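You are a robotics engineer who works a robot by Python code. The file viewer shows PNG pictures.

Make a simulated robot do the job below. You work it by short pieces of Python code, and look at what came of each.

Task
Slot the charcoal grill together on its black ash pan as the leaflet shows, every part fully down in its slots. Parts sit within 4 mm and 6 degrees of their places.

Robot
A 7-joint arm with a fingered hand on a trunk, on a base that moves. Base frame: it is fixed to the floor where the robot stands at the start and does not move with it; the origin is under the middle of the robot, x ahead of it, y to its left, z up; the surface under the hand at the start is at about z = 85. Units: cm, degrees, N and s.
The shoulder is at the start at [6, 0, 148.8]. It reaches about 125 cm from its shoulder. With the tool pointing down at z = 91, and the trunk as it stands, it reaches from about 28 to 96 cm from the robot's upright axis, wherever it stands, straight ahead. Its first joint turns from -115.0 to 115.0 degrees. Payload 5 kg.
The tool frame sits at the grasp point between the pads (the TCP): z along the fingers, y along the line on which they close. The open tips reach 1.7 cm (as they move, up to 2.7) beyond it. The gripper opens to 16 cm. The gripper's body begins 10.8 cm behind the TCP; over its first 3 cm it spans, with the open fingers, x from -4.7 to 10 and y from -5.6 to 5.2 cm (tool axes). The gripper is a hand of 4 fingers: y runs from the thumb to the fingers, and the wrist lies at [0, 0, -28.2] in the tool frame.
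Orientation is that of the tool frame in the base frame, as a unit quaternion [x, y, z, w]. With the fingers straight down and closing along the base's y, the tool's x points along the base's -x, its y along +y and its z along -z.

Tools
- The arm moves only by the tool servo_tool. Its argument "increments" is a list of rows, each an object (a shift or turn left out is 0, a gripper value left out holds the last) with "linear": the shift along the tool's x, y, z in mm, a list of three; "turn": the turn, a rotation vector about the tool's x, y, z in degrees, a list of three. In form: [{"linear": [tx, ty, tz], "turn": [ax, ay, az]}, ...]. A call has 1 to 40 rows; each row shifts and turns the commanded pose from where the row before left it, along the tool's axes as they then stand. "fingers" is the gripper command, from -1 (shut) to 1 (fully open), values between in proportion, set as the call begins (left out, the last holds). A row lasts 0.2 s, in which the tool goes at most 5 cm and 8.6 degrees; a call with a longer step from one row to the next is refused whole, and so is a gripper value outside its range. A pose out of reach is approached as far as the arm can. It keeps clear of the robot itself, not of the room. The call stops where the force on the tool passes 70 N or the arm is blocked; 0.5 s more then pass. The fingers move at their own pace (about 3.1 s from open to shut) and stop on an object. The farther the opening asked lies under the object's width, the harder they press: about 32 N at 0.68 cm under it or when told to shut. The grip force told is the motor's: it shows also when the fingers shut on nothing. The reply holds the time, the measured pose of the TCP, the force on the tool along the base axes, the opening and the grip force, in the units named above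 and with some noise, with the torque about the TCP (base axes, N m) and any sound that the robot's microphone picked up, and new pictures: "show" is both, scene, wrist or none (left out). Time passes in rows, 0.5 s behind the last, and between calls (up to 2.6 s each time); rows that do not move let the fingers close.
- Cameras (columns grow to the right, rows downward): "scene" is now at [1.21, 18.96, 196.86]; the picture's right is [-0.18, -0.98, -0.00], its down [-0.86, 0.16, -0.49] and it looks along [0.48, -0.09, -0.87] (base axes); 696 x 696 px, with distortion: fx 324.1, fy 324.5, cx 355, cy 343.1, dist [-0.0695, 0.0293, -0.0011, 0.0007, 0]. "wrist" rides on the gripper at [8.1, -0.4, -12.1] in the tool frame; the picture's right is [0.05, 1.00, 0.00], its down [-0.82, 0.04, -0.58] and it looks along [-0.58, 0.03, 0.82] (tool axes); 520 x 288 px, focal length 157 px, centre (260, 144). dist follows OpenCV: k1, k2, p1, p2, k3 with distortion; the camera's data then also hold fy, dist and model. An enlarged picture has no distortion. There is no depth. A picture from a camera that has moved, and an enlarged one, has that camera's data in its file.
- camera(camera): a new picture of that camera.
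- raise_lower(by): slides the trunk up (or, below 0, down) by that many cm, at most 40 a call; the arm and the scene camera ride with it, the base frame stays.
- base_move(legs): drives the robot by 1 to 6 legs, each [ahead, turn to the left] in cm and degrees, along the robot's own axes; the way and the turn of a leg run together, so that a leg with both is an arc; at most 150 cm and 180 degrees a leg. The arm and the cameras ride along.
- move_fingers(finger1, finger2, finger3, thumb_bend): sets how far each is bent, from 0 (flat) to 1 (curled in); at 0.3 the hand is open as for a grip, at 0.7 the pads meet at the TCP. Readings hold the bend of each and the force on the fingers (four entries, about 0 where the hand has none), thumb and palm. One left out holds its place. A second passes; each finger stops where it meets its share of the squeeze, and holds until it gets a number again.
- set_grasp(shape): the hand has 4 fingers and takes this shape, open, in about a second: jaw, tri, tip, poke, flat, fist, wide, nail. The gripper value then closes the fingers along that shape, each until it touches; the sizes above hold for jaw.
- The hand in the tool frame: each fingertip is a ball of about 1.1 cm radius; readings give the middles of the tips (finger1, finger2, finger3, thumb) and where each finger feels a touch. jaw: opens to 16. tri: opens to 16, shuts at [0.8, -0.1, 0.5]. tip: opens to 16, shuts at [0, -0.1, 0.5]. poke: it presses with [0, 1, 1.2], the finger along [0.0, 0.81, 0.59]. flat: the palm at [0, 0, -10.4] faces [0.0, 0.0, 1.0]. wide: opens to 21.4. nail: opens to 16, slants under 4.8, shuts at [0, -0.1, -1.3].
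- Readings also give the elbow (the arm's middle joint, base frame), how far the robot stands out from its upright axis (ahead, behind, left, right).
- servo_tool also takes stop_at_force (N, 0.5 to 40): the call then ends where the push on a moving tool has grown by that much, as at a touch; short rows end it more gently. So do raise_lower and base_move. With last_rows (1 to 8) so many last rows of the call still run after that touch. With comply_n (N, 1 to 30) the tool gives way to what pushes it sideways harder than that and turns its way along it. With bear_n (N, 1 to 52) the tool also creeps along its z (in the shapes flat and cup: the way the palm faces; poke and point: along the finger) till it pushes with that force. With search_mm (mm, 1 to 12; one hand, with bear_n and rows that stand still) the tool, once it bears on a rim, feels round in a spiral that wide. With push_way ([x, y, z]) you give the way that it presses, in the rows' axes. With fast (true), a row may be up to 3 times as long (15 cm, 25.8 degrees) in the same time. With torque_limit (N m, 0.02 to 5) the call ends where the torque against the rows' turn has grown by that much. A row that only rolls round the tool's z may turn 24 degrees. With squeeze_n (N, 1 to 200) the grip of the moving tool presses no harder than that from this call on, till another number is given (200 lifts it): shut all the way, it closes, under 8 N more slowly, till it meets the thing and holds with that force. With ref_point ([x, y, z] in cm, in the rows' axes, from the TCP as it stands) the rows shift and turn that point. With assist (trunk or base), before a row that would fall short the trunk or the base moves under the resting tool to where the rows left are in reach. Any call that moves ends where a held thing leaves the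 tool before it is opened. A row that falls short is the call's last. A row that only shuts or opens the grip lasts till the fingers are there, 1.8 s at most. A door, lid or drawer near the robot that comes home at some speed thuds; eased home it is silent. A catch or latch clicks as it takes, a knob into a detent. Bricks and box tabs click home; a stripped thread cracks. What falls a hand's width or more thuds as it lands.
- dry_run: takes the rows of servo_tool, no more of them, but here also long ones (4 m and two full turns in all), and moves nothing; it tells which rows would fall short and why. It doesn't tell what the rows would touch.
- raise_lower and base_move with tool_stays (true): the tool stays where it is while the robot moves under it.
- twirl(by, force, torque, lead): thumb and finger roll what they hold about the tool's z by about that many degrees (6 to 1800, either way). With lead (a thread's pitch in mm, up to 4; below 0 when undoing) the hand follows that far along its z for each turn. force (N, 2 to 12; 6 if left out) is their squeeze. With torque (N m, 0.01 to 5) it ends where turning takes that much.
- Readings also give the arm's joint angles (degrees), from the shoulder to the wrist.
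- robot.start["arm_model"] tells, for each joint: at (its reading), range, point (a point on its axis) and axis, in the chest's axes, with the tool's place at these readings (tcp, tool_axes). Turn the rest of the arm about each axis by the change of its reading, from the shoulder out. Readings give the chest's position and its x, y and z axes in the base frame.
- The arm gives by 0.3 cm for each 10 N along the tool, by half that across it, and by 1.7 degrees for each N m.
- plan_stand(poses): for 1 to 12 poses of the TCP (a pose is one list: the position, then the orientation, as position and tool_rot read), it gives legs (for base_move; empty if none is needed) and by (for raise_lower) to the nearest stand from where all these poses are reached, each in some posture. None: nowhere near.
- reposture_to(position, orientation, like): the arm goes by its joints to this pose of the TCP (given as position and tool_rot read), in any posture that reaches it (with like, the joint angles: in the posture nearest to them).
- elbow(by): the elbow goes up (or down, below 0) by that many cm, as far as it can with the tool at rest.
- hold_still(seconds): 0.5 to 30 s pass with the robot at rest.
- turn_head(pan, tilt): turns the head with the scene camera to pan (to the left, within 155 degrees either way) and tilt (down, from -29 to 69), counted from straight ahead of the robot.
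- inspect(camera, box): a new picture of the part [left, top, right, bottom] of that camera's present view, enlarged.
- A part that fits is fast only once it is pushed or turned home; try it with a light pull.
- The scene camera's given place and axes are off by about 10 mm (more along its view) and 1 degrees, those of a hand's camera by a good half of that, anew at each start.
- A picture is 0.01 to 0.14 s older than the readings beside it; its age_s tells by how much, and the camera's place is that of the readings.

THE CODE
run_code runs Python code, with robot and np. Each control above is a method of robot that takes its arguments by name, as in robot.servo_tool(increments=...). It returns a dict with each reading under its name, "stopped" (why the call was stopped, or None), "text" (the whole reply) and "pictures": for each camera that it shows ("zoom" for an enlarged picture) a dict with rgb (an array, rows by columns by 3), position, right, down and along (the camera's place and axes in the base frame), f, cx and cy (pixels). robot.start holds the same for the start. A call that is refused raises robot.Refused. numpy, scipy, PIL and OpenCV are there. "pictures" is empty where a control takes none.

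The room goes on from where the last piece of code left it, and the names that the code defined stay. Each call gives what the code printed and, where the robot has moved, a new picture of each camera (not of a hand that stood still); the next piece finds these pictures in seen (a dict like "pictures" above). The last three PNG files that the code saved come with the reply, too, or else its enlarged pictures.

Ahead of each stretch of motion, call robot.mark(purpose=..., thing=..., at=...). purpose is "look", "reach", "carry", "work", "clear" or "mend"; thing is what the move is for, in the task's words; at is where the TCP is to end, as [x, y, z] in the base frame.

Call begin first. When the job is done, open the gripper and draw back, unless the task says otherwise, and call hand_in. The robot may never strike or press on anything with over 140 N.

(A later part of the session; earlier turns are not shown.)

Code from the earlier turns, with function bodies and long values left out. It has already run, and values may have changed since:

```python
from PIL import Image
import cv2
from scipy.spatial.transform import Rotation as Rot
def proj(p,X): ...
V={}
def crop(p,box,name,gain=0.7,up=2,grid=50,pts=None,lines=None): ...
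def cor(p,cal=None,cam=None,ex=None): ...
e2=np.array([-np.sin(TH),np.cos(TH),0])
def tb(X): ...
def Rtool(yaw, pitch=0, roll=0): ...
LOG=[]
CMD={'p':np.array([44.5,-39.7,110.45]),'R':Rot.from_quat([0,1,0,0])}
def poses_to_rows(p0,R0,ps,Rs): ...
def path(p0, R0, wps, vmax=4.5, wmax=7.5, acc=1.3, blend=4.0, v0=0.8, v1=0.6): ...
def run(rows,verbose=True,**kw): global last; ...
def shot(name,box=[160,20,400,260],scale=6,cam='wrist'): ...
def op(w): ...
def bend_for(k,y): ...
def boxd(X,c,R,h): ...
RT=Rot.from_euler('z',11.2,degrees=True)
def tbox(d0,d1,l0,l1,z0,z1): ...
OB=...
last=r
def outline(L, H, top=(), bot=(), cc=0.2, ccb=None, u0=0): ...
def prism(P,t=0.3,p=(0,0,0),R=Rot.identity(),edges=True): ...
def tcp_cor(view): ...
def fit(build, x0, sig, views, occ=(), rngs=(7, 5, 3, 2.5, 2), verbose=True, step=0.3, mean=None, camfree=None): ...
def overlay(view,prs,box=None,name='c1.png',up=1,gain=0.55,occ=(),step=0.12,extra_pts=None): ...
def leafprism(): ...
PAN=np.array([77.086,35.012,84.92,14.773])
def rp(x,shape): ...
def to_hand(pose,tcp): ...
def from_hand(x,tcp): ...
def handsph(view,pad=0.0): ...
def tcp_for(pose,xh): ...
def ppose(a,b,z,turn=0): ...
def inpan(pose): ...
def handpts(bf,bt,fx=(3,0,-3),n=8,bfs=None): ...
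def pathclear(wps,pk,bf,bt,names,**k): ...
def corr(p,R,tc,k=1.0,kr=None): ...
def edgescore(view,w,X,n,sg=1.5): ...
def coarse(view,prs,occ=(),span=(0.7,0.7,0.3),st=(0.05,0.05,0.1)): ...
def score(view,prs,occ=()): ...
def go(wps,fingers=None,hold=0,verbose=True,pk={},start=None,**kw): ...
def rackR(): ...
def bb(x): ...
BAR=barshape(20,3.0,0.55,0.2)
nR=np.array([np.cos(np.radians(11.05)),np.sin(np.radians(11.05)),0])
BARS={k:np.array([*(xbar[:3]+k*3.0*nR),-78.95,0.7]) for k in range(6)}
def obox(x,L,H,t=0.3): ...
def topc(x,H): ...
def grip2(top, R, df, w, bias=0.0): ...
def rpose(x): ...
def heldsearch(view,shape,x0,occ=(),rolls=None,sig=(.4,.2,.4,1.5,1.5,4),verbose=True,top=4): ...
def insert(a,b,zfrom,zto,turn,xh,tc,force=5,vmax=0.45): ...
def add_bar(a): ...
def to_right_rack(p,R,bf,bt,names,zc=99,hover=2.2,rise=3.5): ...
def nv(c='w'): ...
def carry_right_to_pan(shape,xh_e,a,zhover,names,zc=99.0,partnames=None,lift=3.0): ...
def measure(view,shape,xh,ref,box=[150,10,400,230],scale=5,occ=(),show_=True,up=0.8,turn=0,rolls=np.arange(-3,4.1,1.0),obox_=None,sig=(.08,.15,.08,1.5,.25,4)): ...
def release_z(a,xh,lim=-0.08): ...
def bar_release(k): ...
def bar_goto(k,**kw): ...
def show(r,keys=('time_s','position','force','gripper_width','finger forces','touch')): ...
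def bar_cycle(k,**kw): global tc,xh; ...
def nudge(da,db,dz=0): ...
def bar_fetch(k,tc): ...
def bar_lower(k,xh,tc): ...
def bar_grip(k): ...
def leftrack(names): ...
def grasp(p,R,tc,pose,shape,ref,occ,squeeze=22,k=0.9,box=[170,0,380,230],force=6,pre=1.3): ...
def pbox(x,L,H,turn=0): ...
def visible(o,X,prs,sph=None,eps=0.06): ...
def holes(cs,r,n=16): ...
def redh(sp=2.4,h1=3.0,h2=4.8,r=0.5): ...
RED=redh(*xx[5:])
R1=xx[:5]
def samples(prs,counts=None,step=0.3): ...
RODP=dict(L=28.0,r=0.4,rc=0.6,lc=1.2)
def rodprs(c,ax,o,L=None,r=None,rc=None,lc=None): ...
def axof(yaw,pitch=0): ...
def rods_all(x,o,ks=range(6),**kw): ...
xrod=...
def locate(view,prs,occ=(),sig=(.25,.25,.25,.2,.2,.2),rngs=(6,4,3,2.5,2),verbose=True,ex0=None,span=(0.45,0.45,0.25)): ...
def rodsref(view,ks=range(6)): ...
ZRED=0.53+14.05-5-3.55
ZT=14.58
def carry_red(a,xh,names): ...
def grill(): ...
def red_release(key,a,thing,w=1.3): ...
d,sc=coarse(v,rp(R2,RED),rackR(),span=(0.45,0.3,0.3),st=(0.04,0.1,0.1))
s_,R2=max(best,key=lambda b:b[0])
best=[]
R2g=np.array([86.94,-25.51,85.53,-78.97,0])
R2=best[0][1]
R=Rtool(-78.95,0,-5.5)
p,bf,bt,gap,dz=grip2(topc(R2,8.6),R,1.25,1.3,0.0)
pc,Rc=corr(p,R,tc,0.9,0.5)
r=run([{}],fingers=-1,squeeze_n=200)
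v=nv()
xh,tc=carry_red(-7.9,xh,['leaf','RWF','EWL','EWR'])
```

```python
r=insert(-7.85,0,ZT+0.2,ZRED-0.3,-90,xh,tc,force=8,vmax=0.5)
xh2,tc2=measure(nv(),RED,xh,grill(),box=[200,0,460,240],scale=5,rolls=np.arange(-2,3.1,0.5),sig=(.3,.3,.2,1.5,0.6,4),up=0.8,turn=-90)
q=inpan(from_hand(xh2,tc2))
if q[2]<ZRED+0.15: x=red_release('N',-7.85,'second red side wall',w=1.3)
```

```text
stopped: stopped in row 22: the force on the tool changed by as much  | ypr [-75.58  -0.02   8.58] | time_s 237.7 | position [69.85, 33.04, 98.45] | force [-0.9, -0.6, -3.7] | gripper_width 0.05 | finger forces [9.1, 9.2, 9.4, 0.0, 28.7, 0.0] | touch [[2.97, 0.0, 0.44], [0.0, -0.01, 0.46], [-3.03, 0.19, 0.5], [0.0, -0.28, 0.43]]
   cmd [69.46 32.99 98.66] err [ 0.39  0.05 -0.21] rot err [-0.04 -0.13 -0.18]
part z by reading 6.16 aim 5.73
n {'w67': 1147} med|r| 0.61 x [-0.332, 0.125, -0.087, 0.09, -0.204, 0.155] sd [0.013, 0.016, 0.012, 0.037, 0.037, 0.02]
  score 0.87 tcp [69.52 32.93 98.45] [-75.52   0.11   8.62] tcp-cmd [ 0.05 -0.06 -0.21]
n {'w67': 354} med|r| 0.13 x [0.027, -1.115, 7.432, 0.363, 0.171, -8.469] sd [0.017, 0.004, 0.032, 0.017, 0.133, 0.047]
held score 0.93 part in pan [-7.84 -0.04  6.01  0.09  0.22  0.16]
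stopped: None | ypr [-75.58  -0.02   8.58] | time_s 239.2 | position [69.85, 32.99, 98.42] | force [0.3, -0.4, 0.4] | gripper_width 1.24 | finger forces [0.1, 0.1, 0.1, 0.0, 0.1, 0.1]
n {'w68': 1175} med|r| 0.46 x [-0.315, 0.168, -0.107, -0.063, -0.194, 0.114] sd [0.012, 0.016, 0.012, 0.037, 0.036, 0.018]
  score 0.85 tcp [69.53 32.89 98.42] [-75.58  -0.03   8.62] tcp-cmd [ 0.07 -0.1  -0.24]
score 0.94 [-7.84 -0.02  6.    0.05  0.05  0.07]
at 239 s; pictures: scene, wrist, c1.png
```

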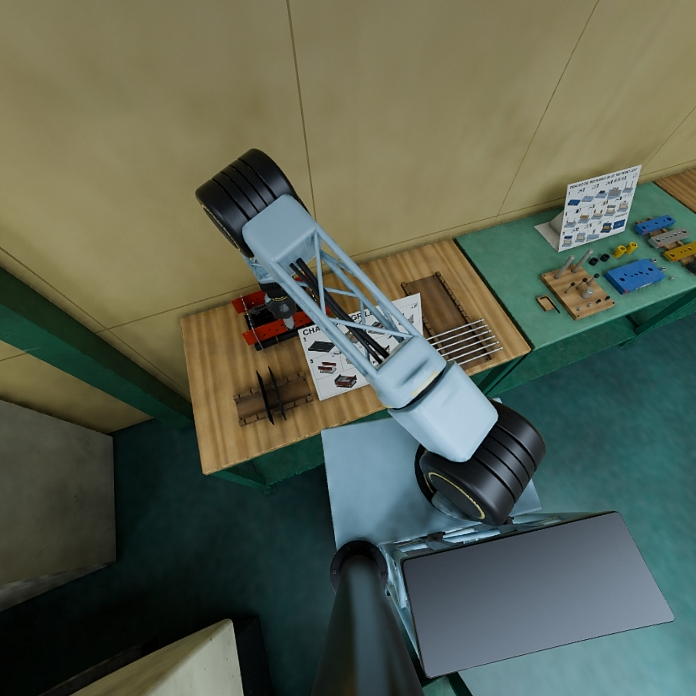

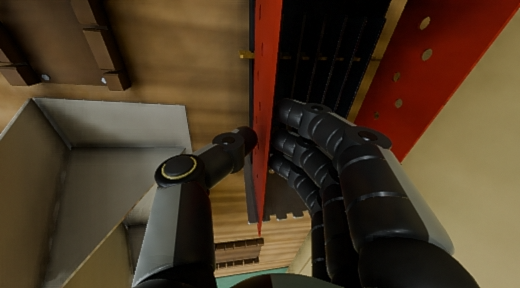

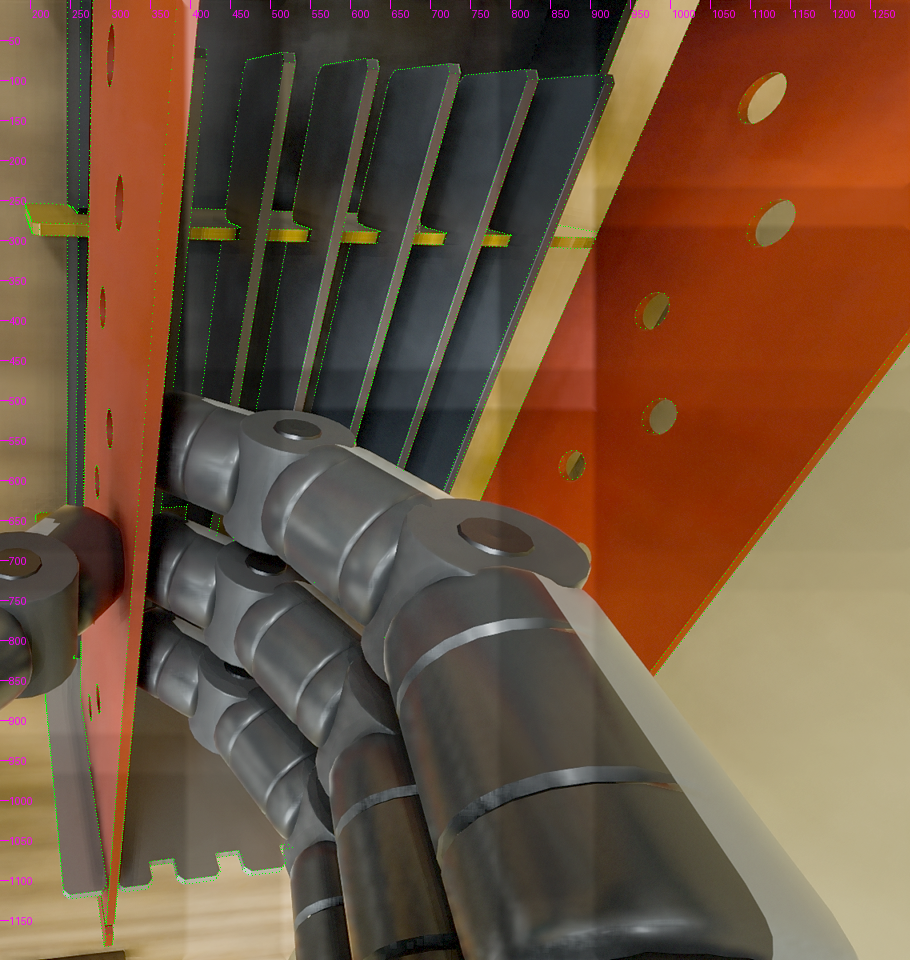

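```python
RR_=Rot.from_euler('z',11.06,degrees=True); lR=RR_.apply([0,1,0]); C0=np.array([*xrod[:2],0.])
def rails(db=0,hs=8.3,wd=1.6,zt=87.4,d0=18.08,sw=0.44,rw=0.9,sp=2.79,ch=0.15,u0=-2.65):
    L=48; top=[(k*sp-(L/2+u0),rw,0.5,ch) for k in range(6)]+[(d0+3*k-(L/2+u0),sw,1.85,ch) for k in range(6)]+[(d0+19-(L/2+u0),sw,1.85,ch),(d0+23-(L/2+u0),sw,1.85,ch)]
    P=outline(L,zt-85.2,top=top,cc=0.15,ccb=0); out=[]
    for s in (-1,1):
        q=prism(P,wd,C0+nR*(L/2+u0)+lR*(db+s*hs)+[0,0,85.2],RR_); out.append(q)
    return out
_samples=samples
def samples(prs,counts=None,step=0.3):
    X,D,cnt=_samples(prs,counts,step); ex=[];ed=[]
    for q in prs:
        if q['edges'] and q['t']>1.4 and q.get('cross',True):
            P=q['P']; k=P[:,1]>P[:,1].max()-0.3
            for v in (-0.5,-0.25,0.25,0.5): ex.append(q['p']+q['R'].apply(np.stack([P[k,0],np.full(k.sum(),v),P[k,1]],1))); ed.append(np.tile(q['R'].apply([0,1.,0]),(k.sum(),1)))
    if ex: X=np.vstack([X]+ex); D=np.vstack([D]+ed)
    return X,D,cnt
occ_=sum([rp(BARS[k],BAR) for k in range(6)],[])
xrl=fit(lambda x:rails(*x),[0,8.3,1.6,87.4,18.08,0.44,0.9,2.79,0.15],[.2,.2,.1,.1,.1,.1,.1,.01,.1],['w0'],occ=occ_+rods_all(xrod,cor(V['w0'])['position'])+rp(R1,RED),rngs=(5,4,3,2,2))
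xrl2=fit(lambda x:rails(*x),xrl,[.1,.1,.1,.1,.1,.1,.01,.001,.1],['w41'],occ=rp(BARS[5],BAR)+rp(R1,RED),rngs=(9,6,4,3,2,2))
xrl3=fit(lambda x:rails(*x),xrl,[.1,.1,.1,.1,.1,.1,.1,.01,.1],['w19','w25','w30'],occ=occ_[1:],rngs=(9,6,4,3,2,2))
overlay('w19',rails(*xrl3),occ=occ_[1:],box=[0,0,900,330],up=1.5)
```

```text
n {'w0': 584} med|r| 0.30 x [0.018, 8.451, 1.606, 87.189, 18.119, 0.42, 0.769, 2.785, -0.006] sd [0.007, 0.009, 0.01, 0.036, 0.072, 0.094, 0.039, 0.004, 0.022]
n {'w41': 305} med|r| 0.36 x [0.032, 8.508, 1.601, 86.972, 18.115, 0.583, 0.769, 2.785, 0.001] sd [0.011, 0.01, 0.005, 0.016, 0.004, 0.01, 0.01, 0.001, 0.008]
n {'w19': 409, 'w25': 386, 'w30': 329} med|r| 0.43 x [0.043, 8.497, 1.602, 86.972, 18.02, 0.394, 0.898, 2.791, 0.002] sd [0.007, 0.006, 0.003, 0.01, 0.003, 0.008, 0.01, 0.001, 0.005]
at 239 s; pictures: c1.png
```

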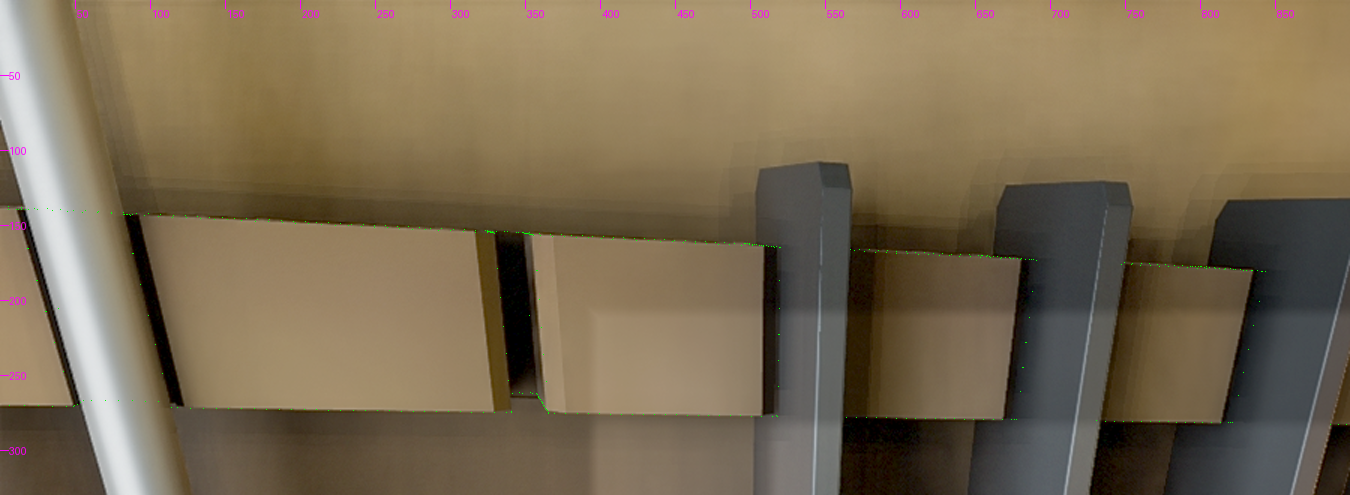

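```python
RAILS=rails(0.04,8.5,1.6,86.97,18.07,0.58,1.0,2.8,0.02)
for vv in ('w14','w19','w59'):
    o=cor(V[vv])['position']; best=[]
    for z0 in (86.9,87.1,87.3):
        x0=[*xrod[:2],z0,-78.94,2.8,28.0,0.4,0.64,1.2]
        x=fit(lambda x:rods_all(x,o,L=x[5],r=x[6],rc=x[7],lc=x[8]),x0,[.15,.1,.2,.1,.02,.15,.02,.03,.05],[vv],rngs=(10,6,4,3,2),verbose=False)
        best.append((round(score(vv,rods_all(x,o,L=x[5],r=x[6],rc=x[7],lc=x[8])),2),np.round(x,3).tolist()))
    print(vv,max(best))
o=cor(V['s0'])['position']; x=fit(lambda x:rods_all(x,o,L=x[5],r=x[6],rc=x[7],lc=x[8]),[*xrod[:2],87.2,-78.94,2.8,28.0,0.4,0.64,1.2],[.15,.1,.01,.1,.02,.15,.02,.03,.05],['s0'],occ=[leafprism()],rngs=(5,4,3,2))
```

```text
w14 (0.84, [46.756, -33.354, 87.031, -78.95, 2.798, 27.964, 0.4, 0.643, 1.208])
w19 (0.8, [46.846, -33.42, 87.104, -78.916, 2.785, 28.045, 0.4, 0.653, 1.191])
w59 (0.96, [46.639, -33.369, 87.292, -78.911, 2.789, 27.97, 0.399, 0.644, 1.198])
n {'s0': 1181} med|r| 0.11 x [46.77, -33.355, 87.2, -78.902, 2.792, 27.938, 0.384, 0.635, 1.179] sd [0.008, 0.015, 0.01, 0.025, 0.002, 0.034, 0.003, 0.01, 0.022]
at 239 s; pictures: none, as the robot has not moved
```

```python
RODP.update(L=28.0,r=0.4,rc=0.643,lc=1.2)
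xrod=np.array([46.76,-33.37,87.1,-78.93,2.8]); axR=axof(-78.93)
def segd(X,c,ax,h,r):
    t=np.clip((X-c)@ax,-h,h); return np.linalg.norm(X-c-np.outer(t,ax),axis=1)-r
def handpts2(w,nails=False):
    bf=bend_for('f',1.08+(w-0.05)/2); bt=bend_for('t',-1.32-(w-0.05)/2); P,Rr=handpts(bf,bt)
    if not nails: k=Rr>0.13; P,Rr=P[k],Rr[k]
    return P,Rr
def clear2(p,R,w,boxes=(),rods=(),nails=False):
    P,Rr=handpts2(w,nails); X=p+R.apply(P); out={n:round(float((boxd(X,*OB[n])-Rr).min()),2) for n in boxes}
    for i,(c,ax) in enumerate(rods): out['rod%d'%i]=round(float((segd(X,c,ax,14,0.4)-Rr).min()),2)
    return out
OB['baseR']=tbox(36.7,84,-51,-32.8,85,85.2); OB['railL']=tbox(36.7,84,-41.86+7.7,-41.86+9.3,85,87.0)
OFFR=3.4; DEL=0.12
def rodc(k): return xrod[:3]+k*2.8*nR
def rod_tcp(c,R,yz=(-0.03,0.48+DEL),off=OFFR): return c-R.apply([-off,yz[0],yz[1]])
for roll in (-18,-21,-24,-27,-30):
    R=Rtool(-78.93,0,roll); p=rod_tcp(rodc(0),R)
    print(roll,clear2(p,R,1.15,['baseR','railL'],[(rodc(0),axR),(rodc(1),axR)]),'with nails',clear2(p,R,1.15,['baseR'],[(rodc(1),axR)],True))
ZROD=14.58-0.8+0.4; axP=axof(PAN[3]-90)
def rodseat(a,h=0,b=0): return ppose(a,b,ZROD+h)[0]
for i,a in enumerate((6,3.6,1.2,-1.2,-3.6,-6)):
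    row=[]
    for roll in (10,3,-4,-11,-18,-25,-32,-39):
        R=Rtool(PAN[3]-90,0,roll); hh=[]
        for nails in (False,True):
          for h in np.arange(0,2.6,0.05):
            c=clear2(rod_tcp(rodseat(a,h),R),R,1.0,['RWF','RWN'],[(rodseat(a+2.4),axP)] if i else [],nails)
            if min(c.values())>=-0.08: break
          hh.append(round(float(h),2))
        row.append((roll,*hh))
    print(a,row)
```

```text
-18 {'baseR': 0.18, 'railL': 0.32, 'rod0': 0.12, 'rod1': -0.15} with nails {'baseR': -0.18, 'rod0': -0.15}
-21 {'baseR': 0.09, 'railL': 0.35, 'rod0': 0.12, 'rod1': -0.09} with nails {'baseR': -0.09, 'rod0': -0.09}
-24 {'baseR': -0.0, 'railL': 0.39, 'rod0': 0.12, 'rod1': -0.02} with nails {'baseR': -0.15, 'rod0': -0.02}
-27 {'baseR': -0.09, 'railL': 0.44, 'rod0': 0.12, 'rod1': 0.04} with nails {'baseR': -0.19, 'rod0': 0.04}
-30 {'baseR': -0.18, 'railL': 0.48, 'rod0': 0.12, 'rod1': 0.12} with nails {'baseR': -0.18, 'rod0': 0.12}
6 [(10, 1.7, 1.7), (3, 1.55, 1.55), (-4, 1.35, 1.5), (-11, 1.15, 1.25), (-18, 0.95, 1.3), (-25, 0.75, 1.1), (-32, 0.5, 0.85), (-39, 0.3, 0.6)]
3.6 [(10, 1.45, 1.45), (3, 1.25, 1.25), (-4, 1.05, 1.05), (-11, 0.85, 0.85), (-18, 0.6, 0.7), (-25, 0.4, 0.55), (-32, 0.1, 0.45), (-39, 0.0, 0.3)]
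1.2 [(10, 1.45, 1.45), (3, 1.25, 1.25), (-4, 1.05, 1.05), (-11, 0.85, 0.85), (-18, 0.6, 0.7), (-25, 0.4, 0.55), (-32, 0.1, 0.45), (-39, 0.05, 0.3)]
-1.2 [(10, 1.45, 1.45), (3, 1.25, 1.25), (-4, 1.05, 1.05), (-11, 0.85, 0.85), (-18, 0.6, 0.7), (-25, 0.4, 0.55), (-32, 0.15, 0.45), (-39, 0.95, 0.95)]
-3.6 [(10, 1.45, 1.45), (3, 1.25, 1.25), (-4, 1.05, 1.05), (-11, 0.85, 0.85), (-18, 0.6, 0.7), (-25, 0.6, 0.6), (-32, 1.1, 1.1), (-39, 1.55, 1.55)]
-6 [(10, 1.45, 1.45), (3, 1.4, 1.4), (-4, 1.6, 1.6), (-11, 1.85, 2.25), (-18, 2.05, 2.2), (-25, 2.25, 2.4), (-32, 2.45, 2.45), (-39, 2.55, 2.55)]
at 239 s; pictures: none, as the robot has not moved
```

```python
def rod_grip(c):
    R=Rtool(-78.93,0,-22); return rod_tcp(c,R),R
def to_rod(k,hover=2.4):
    p,R=rod_grip(rodc(k)); up=R.apply([0,0,-1]); P=CMD['p']; uc=CMD['R'].apply([0,0,-1]); d0=tb(P)[0]; dt=tb(p)[0]
    P1=P+uc*((104.2-P[2])/uc[2])
    wps=[(P1,CMD['R']),(RT.apply([max(tb(P1)[0],76),-2,104.2]),Rtool(-77,0,-12)),(RT.apply([74,-41,100]),Rtool(-78.9,0,-14)),(p+up*(hover+4)+[0,0,0.5],R),(p+up*hover,R)]
    pk=dict(vmax=4.6,acc=0.65,v0=0.5,v1=0.3,blend=[1.6,6,9,2.2])
    c=pathclear(wps,pk,0.665,0.665,['leaf','RWN','RWF','EWR','baseR']); return wps,pk,c,p,R
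CMD['p']=CMD['p']+[0,0,-0.1]
wps,pk,c,p,R=to_rod(0)
ps,Rs=path(CMD['p'],CMD['R'],wps,**pk); print(robot.dry_run(increments=poses_to_rows(CMD['p'],CMD['R'],ps,Rs))['text'])
print(p, robot.dry_run(increments=poses_to_rows(CMD['p'],CMD['R'],ps+[p],Rs+[R]))['text'])
Image.fromarray(np.zeros((8,8,3),np.uint8)).save('c1.png')
```

```text
rows 31 clearance {'leaf': 4.14, 'RWN': 0.36, 'RWF': 11.15, 'EWR': 2.25, 'baseR': 1.78}
every row is in reach
fingertips at the last pose, as now bent (base frame): [[46.2, -26.9, 89.9], [46.9, -29.8, 89.9], [47.5, -32.8, 89.9], [43.5, -30.5, 88.7]]
[ 45.91 -30.07  87.67] every row is in reach
fingertips at the last pose, as now bent (base frame): [[47.1, -26.7, 87.6], [47.8, -29.7, 87.7], [48.3, -32.6, 87.7], [44.4, -30.3, 86.5]]
at 239 s; pictures: scene, wrist, c1.png
```

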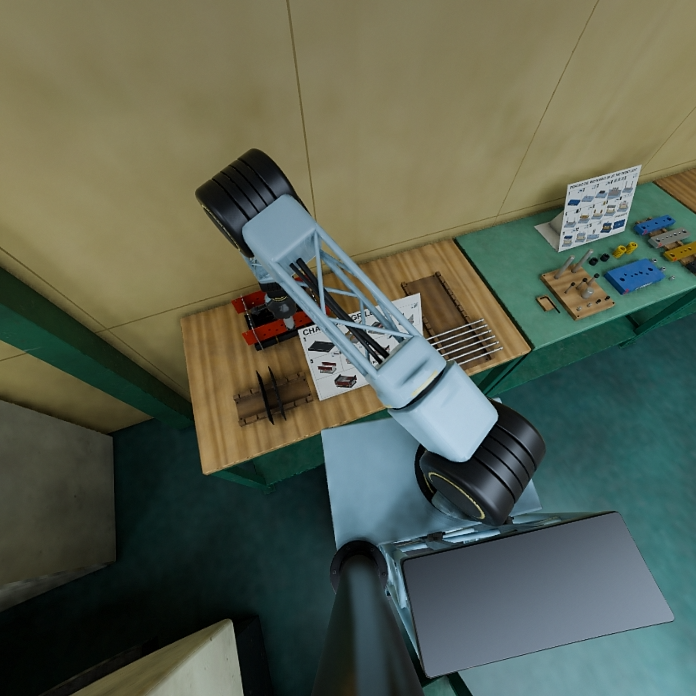

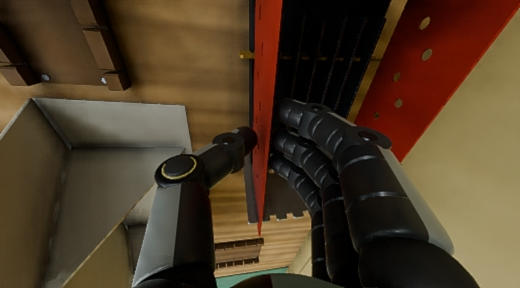

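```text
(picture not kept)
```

```python
robot.mark(purpose='reach',thing='first grill rod',at=[float(x) for x in p])
r=go(wps,pk=pk,hold=1)
def rod_locate(k,box=[130,0,430,235]):
    v=nv(); shot(v,box,5); V[v]['ex']=np.array([-0.1,0.17,-0.06,-0.05,-0.1,0.])
    o=cor(V[v])['position']; rr=rods_all(xrod,o,range(k,6))
    tc=locate(v,rr+RAILS,span=(0.4,0.4,0.33)); o=cor(V[v])['position']
    oth=rods_all(xrod,o,range(k+1,6)) if k<5 else []
    x=fit(lambda x:rodprs(x[:3],axof(x[3]),o),[*rodc(k),-78.93],[.1,.15,.15,.3],[v],occ=RAILS+oth,rngs=(9,6,4,3,2))
    prs=rodprs(x[:3],axof(x[3]),o); print('rod score %.2f'%score(v,prs,RAILS),'shift',tb(x[:3]-rodc(k)))
    return v,tc,x,prs+oth
v,tc,xr_,prs=rod_locate(0)
overlay(v,prs+RAILS,up=0.9,box=[0,0,1500,1175])
```

```text
stopped: None | ypr [-79.06   0.13  21.72] | time_s 245.7 | position [45.1, -30.16, 90.0] | force [1.1, 0.1, -0.3] | gripper_width 1.21 | finger forces [0.0, 0.1, 0.0, 0.1, 0.0, 0.1]
   cmd [ 45.03 -30.24  89.89] err [0.07 0.08 0.11] rot err [ 0.08  0.3  -0.13]
n {'w69': 1338} med|r| 0.35 x [-0.15, 0.249, -0.021, -0.002, 0.026, 0.054] sd [0.004, 0.008, 0.009, 0.019, 0.018, 0.012]
  score 0.80 tcp [ 44.97 -30.17  89.95] [-79.06   0.22  21.72] tcp-cmd [-0.07  0.08  0.06]
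n {'w69': 211} med|r| 0.16 x [46.778, -33.365, 87.062, -78.926] sd [0.009, 0.007, 0.019, 0.023]
rod score 0.98 shift [ 0.02  0.   -0.04]
at 246 s; pictures: scene, wrist, c1.png
```

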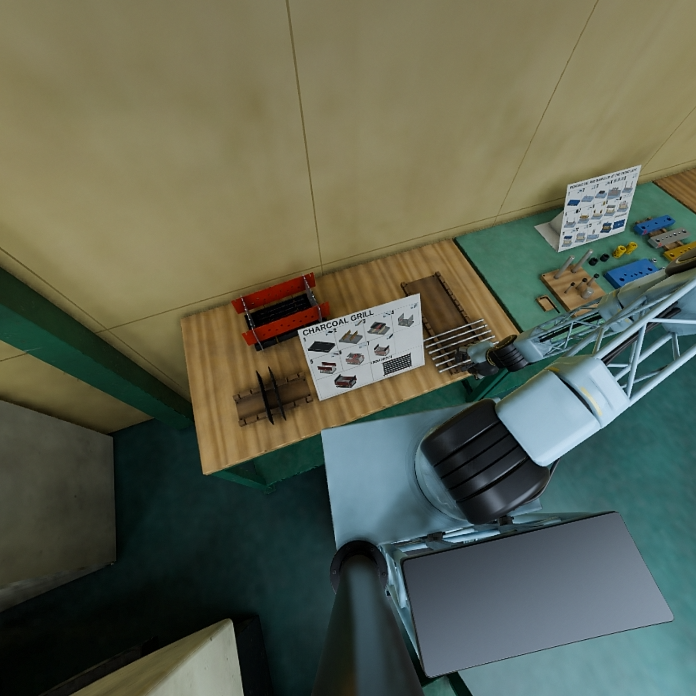

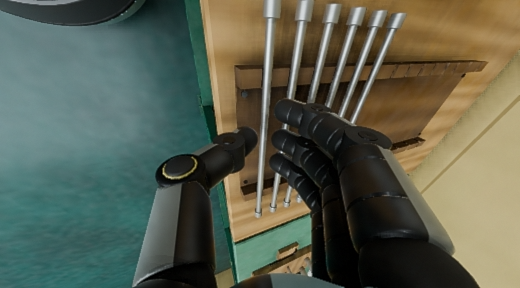

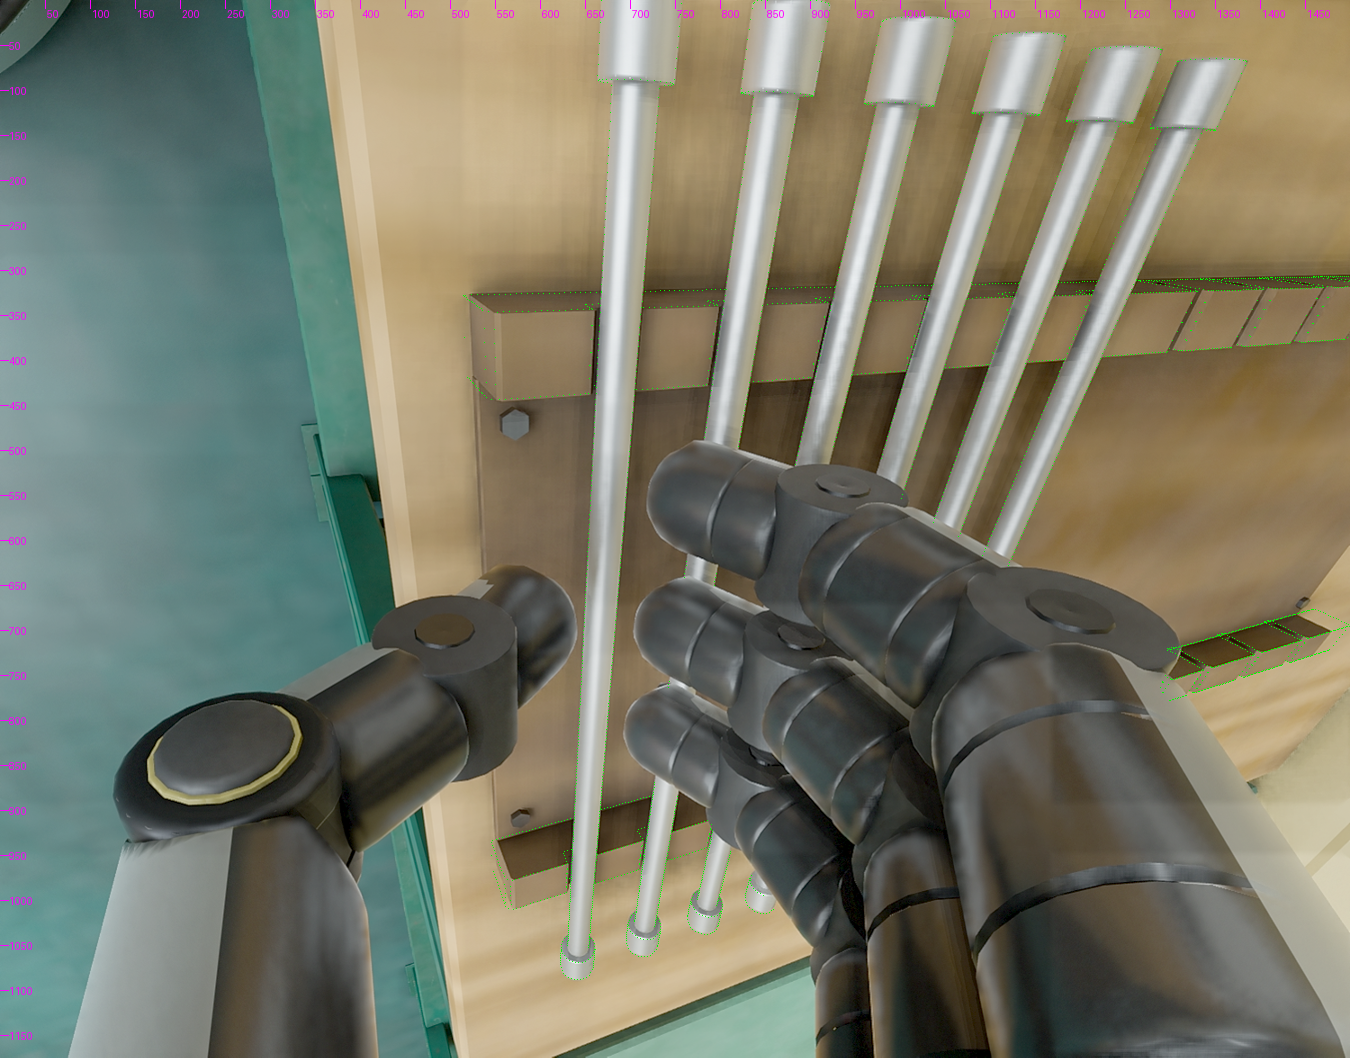

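```python
def rod_in_hand(c,ax,tc):
    p_,R_=tc; c=R_.inv().apply(c-p_); a=R_.inv().apply(ax); a=a*np.sign(a[0]); return np.array([c[0],*(c-a*c[0]/a[0])[1:],np.degrees(a[1]/a[0]),np.degrees(a[2]/a[0])])
def rod_from_hand(x,tc):
    a=np.array([1,np.radians(x[3]),np.radians(x[4])]); c=np.array([0,x[1],x[2]])+a*x[0]; p_,R_=tc; return p_+R_.apply(c),R_.apply(a/np.linalg.norm(a))
def rod_heldfit(v,x0,occ=(),sig=(.3,.15,.12,1.5,1.0),verbose=True,search=True):
    tc=tcp_cor(v); w=cor(V[v]); o=w['position']; build=lambda x:rodprs(*rod_from_hand(x,tc),o); x0=np.array(x0,float); starts=[x0]
    if search:
        c=[]
        for dy in np.arange(-.24,.25,.08):
            for dyaw in np.arange(-2,2.1,.5):
                for dp in (-1,0,1):
                    x=x0+[0,dy,0,dyaw,dp]; X,D,_=samples(build(x)[:3],None,0.6)
                    if not c: k=visible(o,X,list(occ),handsph(v)); uv=proj(w,X); k&=(uv[:,1]>4)&(uv[:,1]<w['rgb'].shape[0]-4); t=proj(w,X+.05*D)-uv; t/=np.linalg.norm(t,axis=1)[:,None]; n=np.stack([-t[:,1],t[:,0]],1)[k]
                    c.append((float(edgescore(v,w,X[k][None],n,2.0)[0]),x))
        c.sort(key=lambda q:-q[0]); starts=[x0]+[q[1] for q in c[:3]]
    res=[]
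    for s0 in starts:
        x=fit(build,s0,sig,[v],occ=occ,rngs=(12,8,5,3,2) if search else (4,3,2),verbose=False,mean=x0); res.append((score(v,build(x),occ),x))
    s_,x=max(res,key=lambda q:q[0]); x=fit(build,x,sig,[v],occ=occ,rngs=(2,),verbose=verbose,mean=x0)
    if verbose: print('  rod scores',[round(q[0],2) for q in res])
    return x,build(x)
def rod_grasp(xr_,tc,bias=0.0):
    c=xr_[:3]; p,R=rod_grip(c); p=p-R.apply([0,bias,0]); pc,Rc=corr(p,R,tc,0.9,0.5); up=R.apply([0,0,-1])
    r=go([(pc+up*1.5,Rc),(pc,Rc)],stop_at_force=6,pk=dict(vmax=0.5,v0=0.5,v1=0.3,blend=0.3))
    if r['stopped']: return None
    r=run([{}],fingers=-1,squeeze_n=22); print(r['fingertips'])
    v=nv(); shot(v,[215,0,320,245],6); xh,prs=rod_heldfit(v,[-OFFR,-0.03,0.48+DEL,0,0],sig=(.3,.15,.2,1.5,0.4)); return xh
xh=rod_grasp(xr_,tc,0.06)
if xh is not None and abs(xh[2]-0.55)<0.3:
    robot.mark(purpose='carry',thing='first grill rod',at=[float(x) for x in rod_tcp(rodseat(6,0.4),Rtool(PAN[3]-90,0,-35))])
    r=go([(CMD['p']+[0,0,2.5],CMD['R'])],pk=dict(vmax=0.8,acc=0.3,v0=0.3,v1=0.5)); print(r['fingertips'])
    v=nv(); shot(v,[215,0,320,245],6); xh,prs=rod_heldfit(v,xh); overlay(v,prs,up=0.8)
```

```text
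stopped: stopped in row 6: the force on the tool changed by as much a | ypr [-79.11  -0.56  22.15] | time_s 247.7 | position [45.96, -30.02, 87.81] | force [0.8, 0.2, 2.1] | gripper_width 1.32 | finger forces [0.1, 0.1, 0.0, 0.0, 1.9, 0.1] | touch [None, None, None, [0.68, -2.15, 1.88]]
   cmd [ 45.88 -30.16  87.69] err [0.08 0.14 0.12] rot err [-0.44 -0.1  -0.24]
at 248 s; pictures: scene, wrist
```

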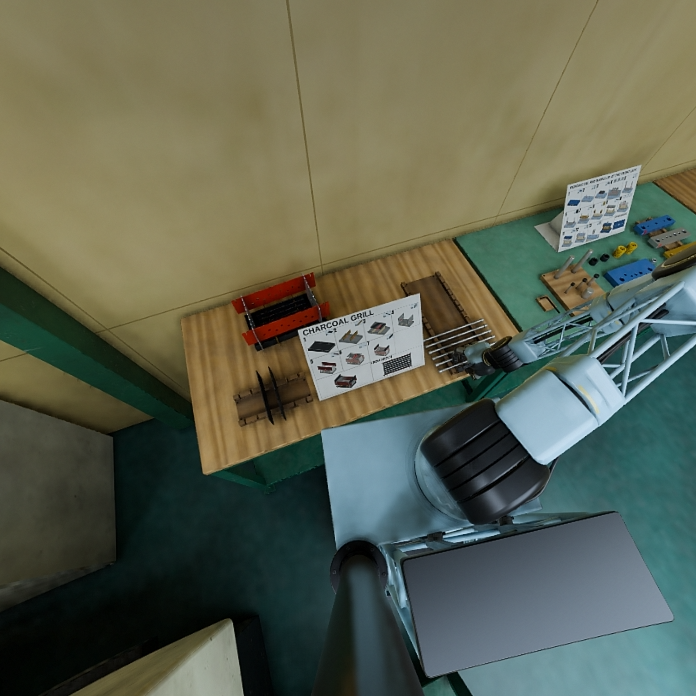

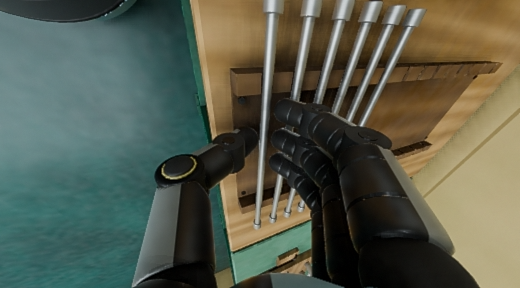

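```python
v=nv(); shot(v,[215,0,320,245],6); x0,prs=rod_heldfit(v,[-OFFR,0,0.62,0,0],sig=(.3,.15,.25,1.5,0.6))
if abs(x0[2]-0.6)<0.2:
    r=run([{}],fingers=-1,squeeze_n=22); print(r['fingertips'])
    v=nv(); shot(v,[215,0,320,245],6); xh,prs=rod_heldfit(v,x0,sig=(.3,.15,.2,1.5,0.6))
    if abs(xh[2]-0.55)<0.3:
        robot.mark(purpose='carry',thing='first grill rod',at=[float(x) for x in rod_tcp(rodseat(6,0.4),Rtool(PAN[3]-90,0,-35))])
        r=go([(CMD['p']+[0,0,2.5],CMD['R'])],pk=dict(vmax=0.8,acc=0.3,v0=0.3,v1=0.5)); print(r['fingertips'])
        v=nv(); shot(v,[215,0,320,245],6); xh,prs=rod_heldfit(v,xh)
overlay(v,prs,up=0.8)
```

```text
n {'w70': 208} med|r| 0.15 x [-3.374, -0.079, 0.929, 0.015, -0.403] sd [0.007, 0.004, 0.048, 0.02, 0.18]
  rod scores [0.86, 0.97, 0.86, 0.86]
at 248 s; pictures: c1.png
```

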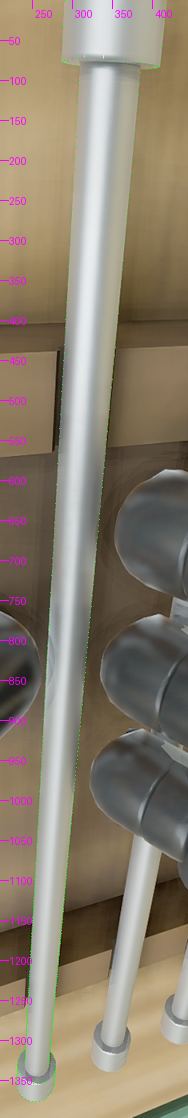

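```python
v,tc,xr_,prs=rod_locate(0)
print('rod in hand',rod_in_hand(xr_[:3],axof(xr_[3]),tc)); print('touch world',tc[0]+tc[1].apply(last['touch'][3]))
for t in last['fingertips']: print(t,tb(tc[0]+tc[1].apply(t)-xr_[:3]))
w=cor(V[v]); crop(w,[430,300,900,560],'c1.png',up=3,gain=0.6,lines=[proj(w,np.array([C0+nR*d+lR*7.74+[0,0,z] for d in (-2.65,3)])) for z in (85.2,85.45)])
```

```text
n {'w71': 1242} med|r| 0.32 x [0.044, 0.185, -0.163, -0.047, 0.051, -0.029] sd [0.004, 0.007, 0.007, 0.017, 0.016, 0.012]
  score 0.79 tcp [ 45.86 -30.1   87.95] [-79.06  -0.38  21.98] tcp-cmd [-0.02  0.06  0.26]
n {'w71': 206} med|r| 0.18 x [46.78, -33.363, 87.058, -78.92] sd [0.008, 0.007, 0.017, 0.021]
rod score 0.98 shift [ 0.02  0.   -0.04]
rod in hand [-3.38 -0.08  0.93  0.01 -0.4 ]
touch world [ 44.47 -29.69  85.4 ]
[2.93, 1.64, 0.58] [1.49 6.31 0.95]
[-0.03, 1.71, 0.62] [1.55 3.35 0.96]
[-2.98, 1.69, 0.54] [1.49 0.4  1.04]
[-0.05, -1.9, 0.38] [-1.88  3.34 -0.17]
at 248 s; pictures: c1.png
```

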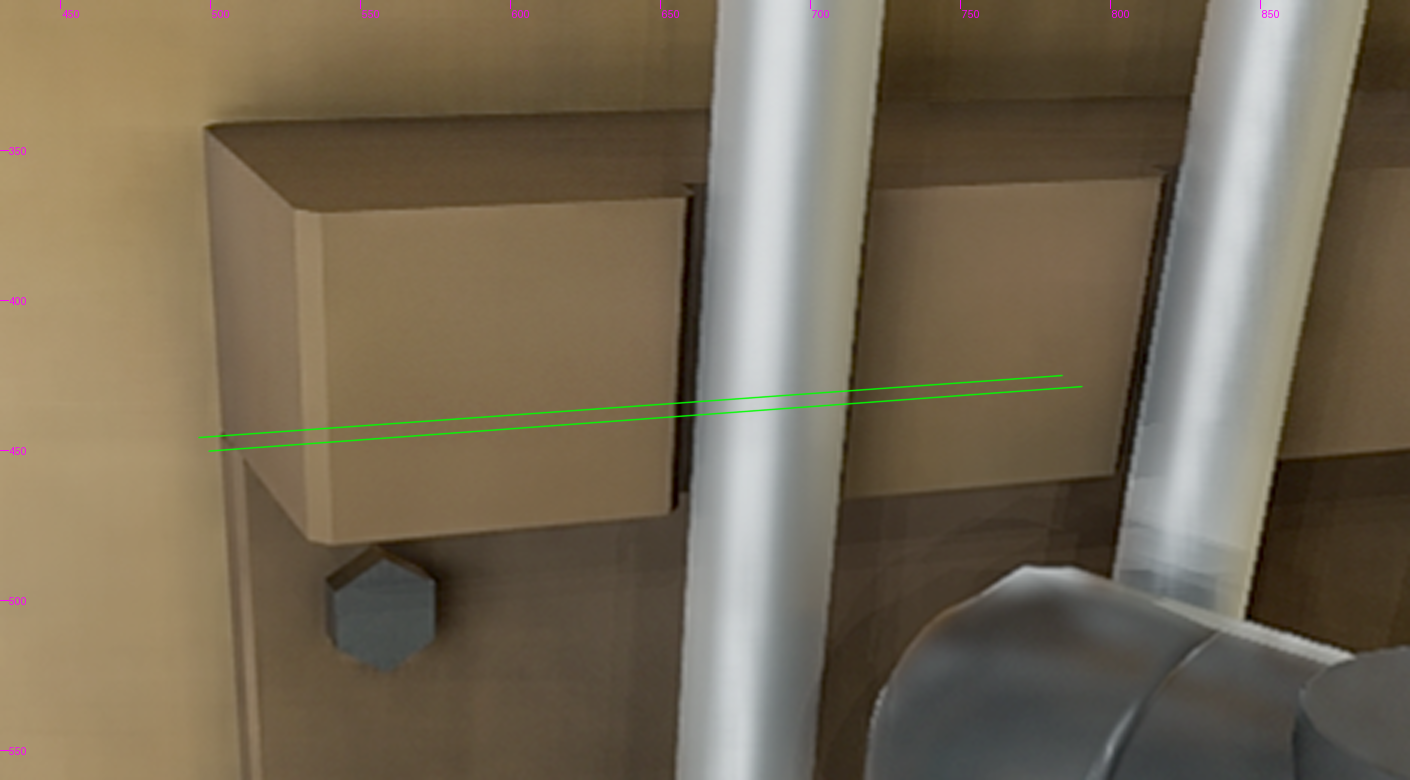

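```python
OB['baseR']=tbox(36.7,84,-51,-32.8,85,85.4)
def rod_grip(c):
    R=Rtool(-78.93,0,-12.5); return rod_tcp(c,R,(0.06,0.69)),R
p,R=rod_grip(xr_[:3]); pc=p-(tc[0]-CMD['p'])*np.array([0.8,0.8,0.7]); print(CMD['p'],pc)
robot.mark(purpose='mend',thing='first grill rod',at=[float(x) for x in p])
r=go([(pc+[0,0,0.12],Rtool(-78.85,0,-14)),(pc,Rtool(-78.85,0,-12.5))],fingers=op(0.95),stop_at_force=6,pk=dict(vmax=1.0,wmax=2.0,v0=0.8,v1=0.4,blend=0.05))
v=nv(); shot(v,[215,0,320,245],6); x0,prs=rod_heldfit(v,[-OFFR,0.06,0.7,0,0],sig=(.3,.15,.25,1.5,0.6)); print(r['fingertips'])
if x0[2]<0.8:
    robot.mark(purpose='reach',thing='first grill rod',at=[float(x) for x in p])
    r=run([{}],fingers=-1,squeeze_n=22); print(r['fingertips'])
    v=nv(); shot(v,[215,0,320,245],6); xh,prs=rod_heldfit(v,x0,sig=(.3,.15,.2,1.5,0.6))
    if xh[2]<0.85:
        robot.mark(purpose='carry',thing='first grill rod',at=[float(x) for x in rod_tcp(rodseat(6,0.4),Rtool(PAN[3]-90,0,-35))])
        r=go([(CMD['p']+[0,0,2.0],CMD['R'])],pk=dict(vmax=0.8,acc=0.3,v0=0.3,v1=0.5)); print(r['fingertips'])
        v=nv(); shot(v,[215,0,320,245],6); xh,prs=rod_heldfit(v,xh)
overlay(v,prs,up=0.8)
```

```text
[ 45.88 -30.16  87.69] [ 45.94 -30.12  87.54]
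stopped: stopped in row 6: the force on the tool changed by as much a | ypr [-79.    -0.2   13.11] | time_s 249.8 | position [45.96, -30.04, 87.79] | force [-0.3, -1.1, 2.0] | gripper_width 0.95 | finger forces [0.8, 1.2, 1.2, 0.1, 2.8, 0.0] | touch [[3.06, 0.34, 0.72], [-0.01, 0.38, 0.71], [-2.98, 0.32, 0.64], [0.02, -0.28, 0.58]]
   cmd [ 45.88 -30.16  87.69] err [0.08 0.12 0.1 ] rot err [-1.53  7.22 -0.16]
n {'w72': 189} med|r| 0.15 x [-3.327, 0.028, 0.893, 0.026, -0.248] sd [0.008, 0.004, 0.051, 0.021, 0.19]
  rod scores [0.96, 0.96, 0.96, 0.84]
[[3.04, 1.42, 0.6], [0.1, 1.38, 0.48], [-2.97, 1.31, 0.48], [0.1, -1.46, 0.33]]
at 250 s; pictures: scene, wrist, c1.png
```

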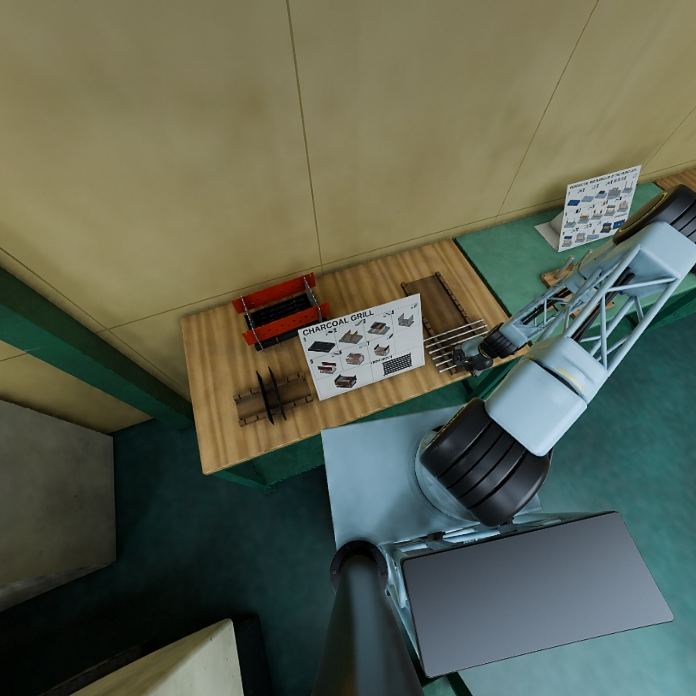

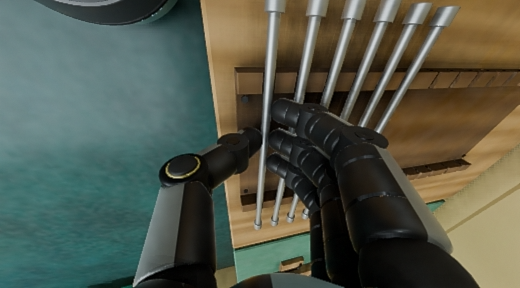

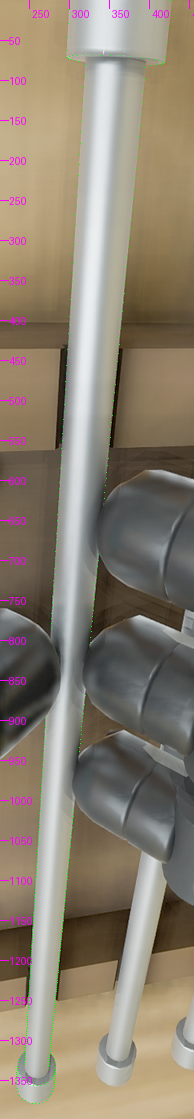

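```python
ZOFF=0.17
_handpts=handpts
def handpts(bf,bt,**k):
    P,Rr=_handpts(bf,bt,**k); P=P.copy(); P[:,2]+=ZOFF; return P,Rr
OB['baseR']=tbox(36.7,84,-51,-32.8,85,85.23)
CMD['p']=pc+[0,0,0.06]; CMD['R']=Rtool(-78.85,0,-13.0)
robot.mark(purpose='reach',thing='first grill rod',at=[float(x) for x in p])
r=run([{}],fingers=-1,squeeze_n=22); print(r['fingertips'],r['gripper_force'])
v=nv(); shot(v,[215,0,320,245],6); xh,prs=rod_heldfit(v,x0,sig=(.3,.15,.2,1.5,0.6))
if xh[2]<1.02:
    robot.mark(purpose='carry',thing='first grill rod',at=[float(x) for x in rod_tcp(rodseat(6,0.4),Rtool(PAN[3]-90,0,-35))])
    r=go([(CMD['p']+[0,0,1.8],CMD['R'])],pk=dict(vmax=0.6,acc=0.3,v0=0.3,v1=0.4)); print(r['fingertips'],r['gripper_force'])
    v=nv(); shot(v,[215,0,320,245],6); xh,prs=rod_heldfit(v,xh)
overlay(v,prs,up=0.8)
```

```text
stopped: None | ypr [-78.95   0.05  13.8 ] | time_s 250.4 | position [45.98, -30.03, 87.76] | force [-0.4, -0.4, 2.8] | gripper_width 0.81 | finger forces [5.2, 5.6, 5.7, 0.0, 16.7, 0.0] | touch [[2.98, 0.49, 0.61], [-0.06, 0.39, 0.58], [-2.91, 0.36, 0.56], [-0.02, -0.32, 0.54]]
[[2.99, 1.29, 0.57], [-0.01, 1.13, 0.49], [-3.04, 1.2, 0.49], [0.05, -1.2, 0.18]] 21.3
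n {'w73': 180} med|r| 0.16 x [-3.319, 0.054, 0.897, -0.045, 0.156] sd [0.008, 0.004, 0.051, 0.021, 0.193]
  rod scores [0.97, 0.97, 0.89, 0.97]
stopped: None | ypr [-78.95   0.13  13.89] | time_s 251.6 | position [45.9, -30.08, 89.61] | force [1.0, -0.2, -2.3] | gripper_width 0.8 | finger forces [5.2, 5.3, 4.9, 0.0, 15.5, 0.0] | touch [[3.04, 0.41, 0.59], [-0.02, 0.44, 0.59], [-3.06, 0.37, 0.71], [-0.06, -0.22, 0.57]]
   cmd [ 45.94 -30.12  89.4 ] err [-0.04  0.04  0.21] rot err [ 0.29 -0.85 -0.1 ]
[[2.99, 1.29, 0.57], [-0.01, 1.13, 0.49], [-3.04, 1.2, 0.49], [0.05, -1.2, 0.18]] 22.3
n {'w74': 181} med|r| 0.12 x [-3.321, 0.041, 0.961, 0.17, -0.457] sd [0.008, 0.004, 0.055, 0.022, 0.204]
  rod scores [0.95, 0.95, 0.83, 0.95]
at 252 s; pictures: scene, wrist, c1.png
```

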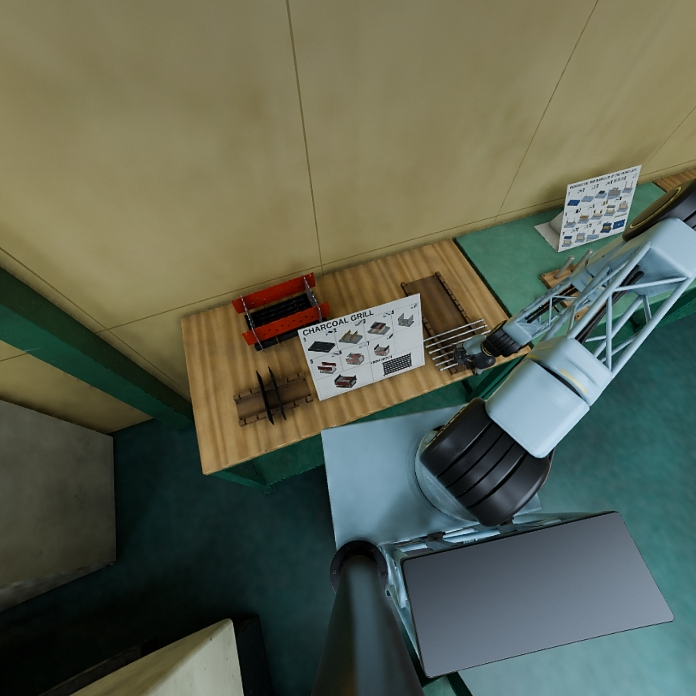

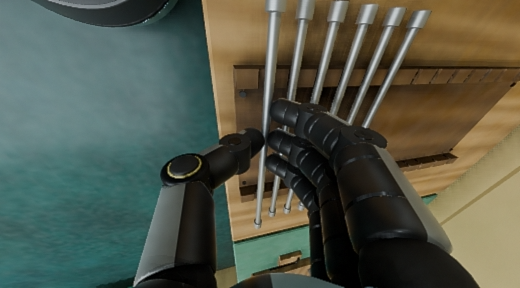

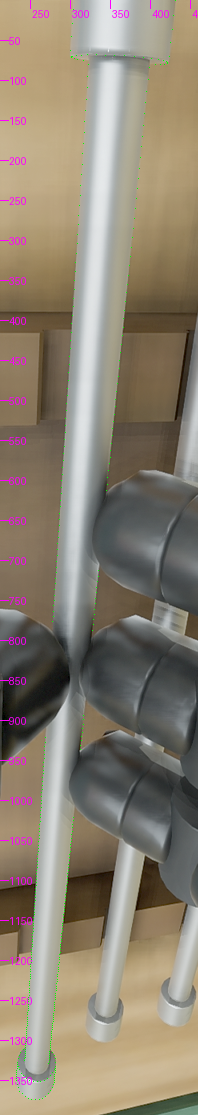

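```python
CMD['R']=Rtool(-78.9,0,-13.8); CMD['p']=CMD['p']+[-0.1,-0.03,0.1]
r=robot.hold_still(seconds=3); LOG.append(({},0,{k:v for k,v in r.items() if k!='pictures'})); last=r; show(r); print(r['fingertips'],r['gripper_force'])
v2=nv(); shot(v2,[215,0,320,245],6); xh_b,prs=rod_heldfit(v2,xh,search=False)
def shift(va,vb,box):
    a=cv2.cvtColor(V[va]['rgb'][box[1]:box[3],box[0]:box[2]],cv2.COLOR_RGB2GRAY).astype(np.float32); b=cv2.cvtColor(V[vb]['rgb'][box[1]:box[3],box[0]:box[2]],cv2.COLOR_RGB2GRAY).astype(np.float32)
    M=np.eye(2,3,dtype=np.float32); cv2.findTransformECC(a,b,M,cv2.MOTION_TRANSLATION); return M[:,2]
print('far cap px shift',shift(v,v2,[225,1315,290,1385]),'near cap',shift(v,v2,[290,30,440,120]),'(0.1 cm down at the far end = about 4.5 px up)')
print('lift:',shift('w73',v,[225,1315,290,1385]))
overlay(v2,prs,box=[200,1250,330,1400],up=3)
```

```text
stopped: None | ypr [-78.99  -0.25  13.61] | time_s 254.6 | position [45.93, -30.12, 89.66] | force [-0.2, -0.4, -2.0] | gripper_width 0.8 | finger forces [5.3, 5.2, 4.9, 0.0, 15.5, 0.1] | touch [[3.02, 0.43, 0.61], [0.05, 0.37, 0.59], [-3.0, 0.41, 0.71], [-0.05, -0.39, 0.61]]
[[2.99, 1.29, 0.57], [-0.01, 1.13, 0.49], [-3.04, 1.2, 0.49], [0.05, -1.2, 0.18]] 21.9
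n {'w75': 181} med|r| 0.12 x [-3.32, 0.041, 0.97, 0.173, -0.435] sd [0.008, 0.004, 0.055, 0.022, 0.205]
  rod scores [0.95]
far cap px shift [-0.04 -0.25] near cap [0.59 0.02] (0.1 cm down at the far end = about 4.5 px up)
lift: [-2.76 -8.92]
at 255 s; pictures: scene, wrist, c1.png
```

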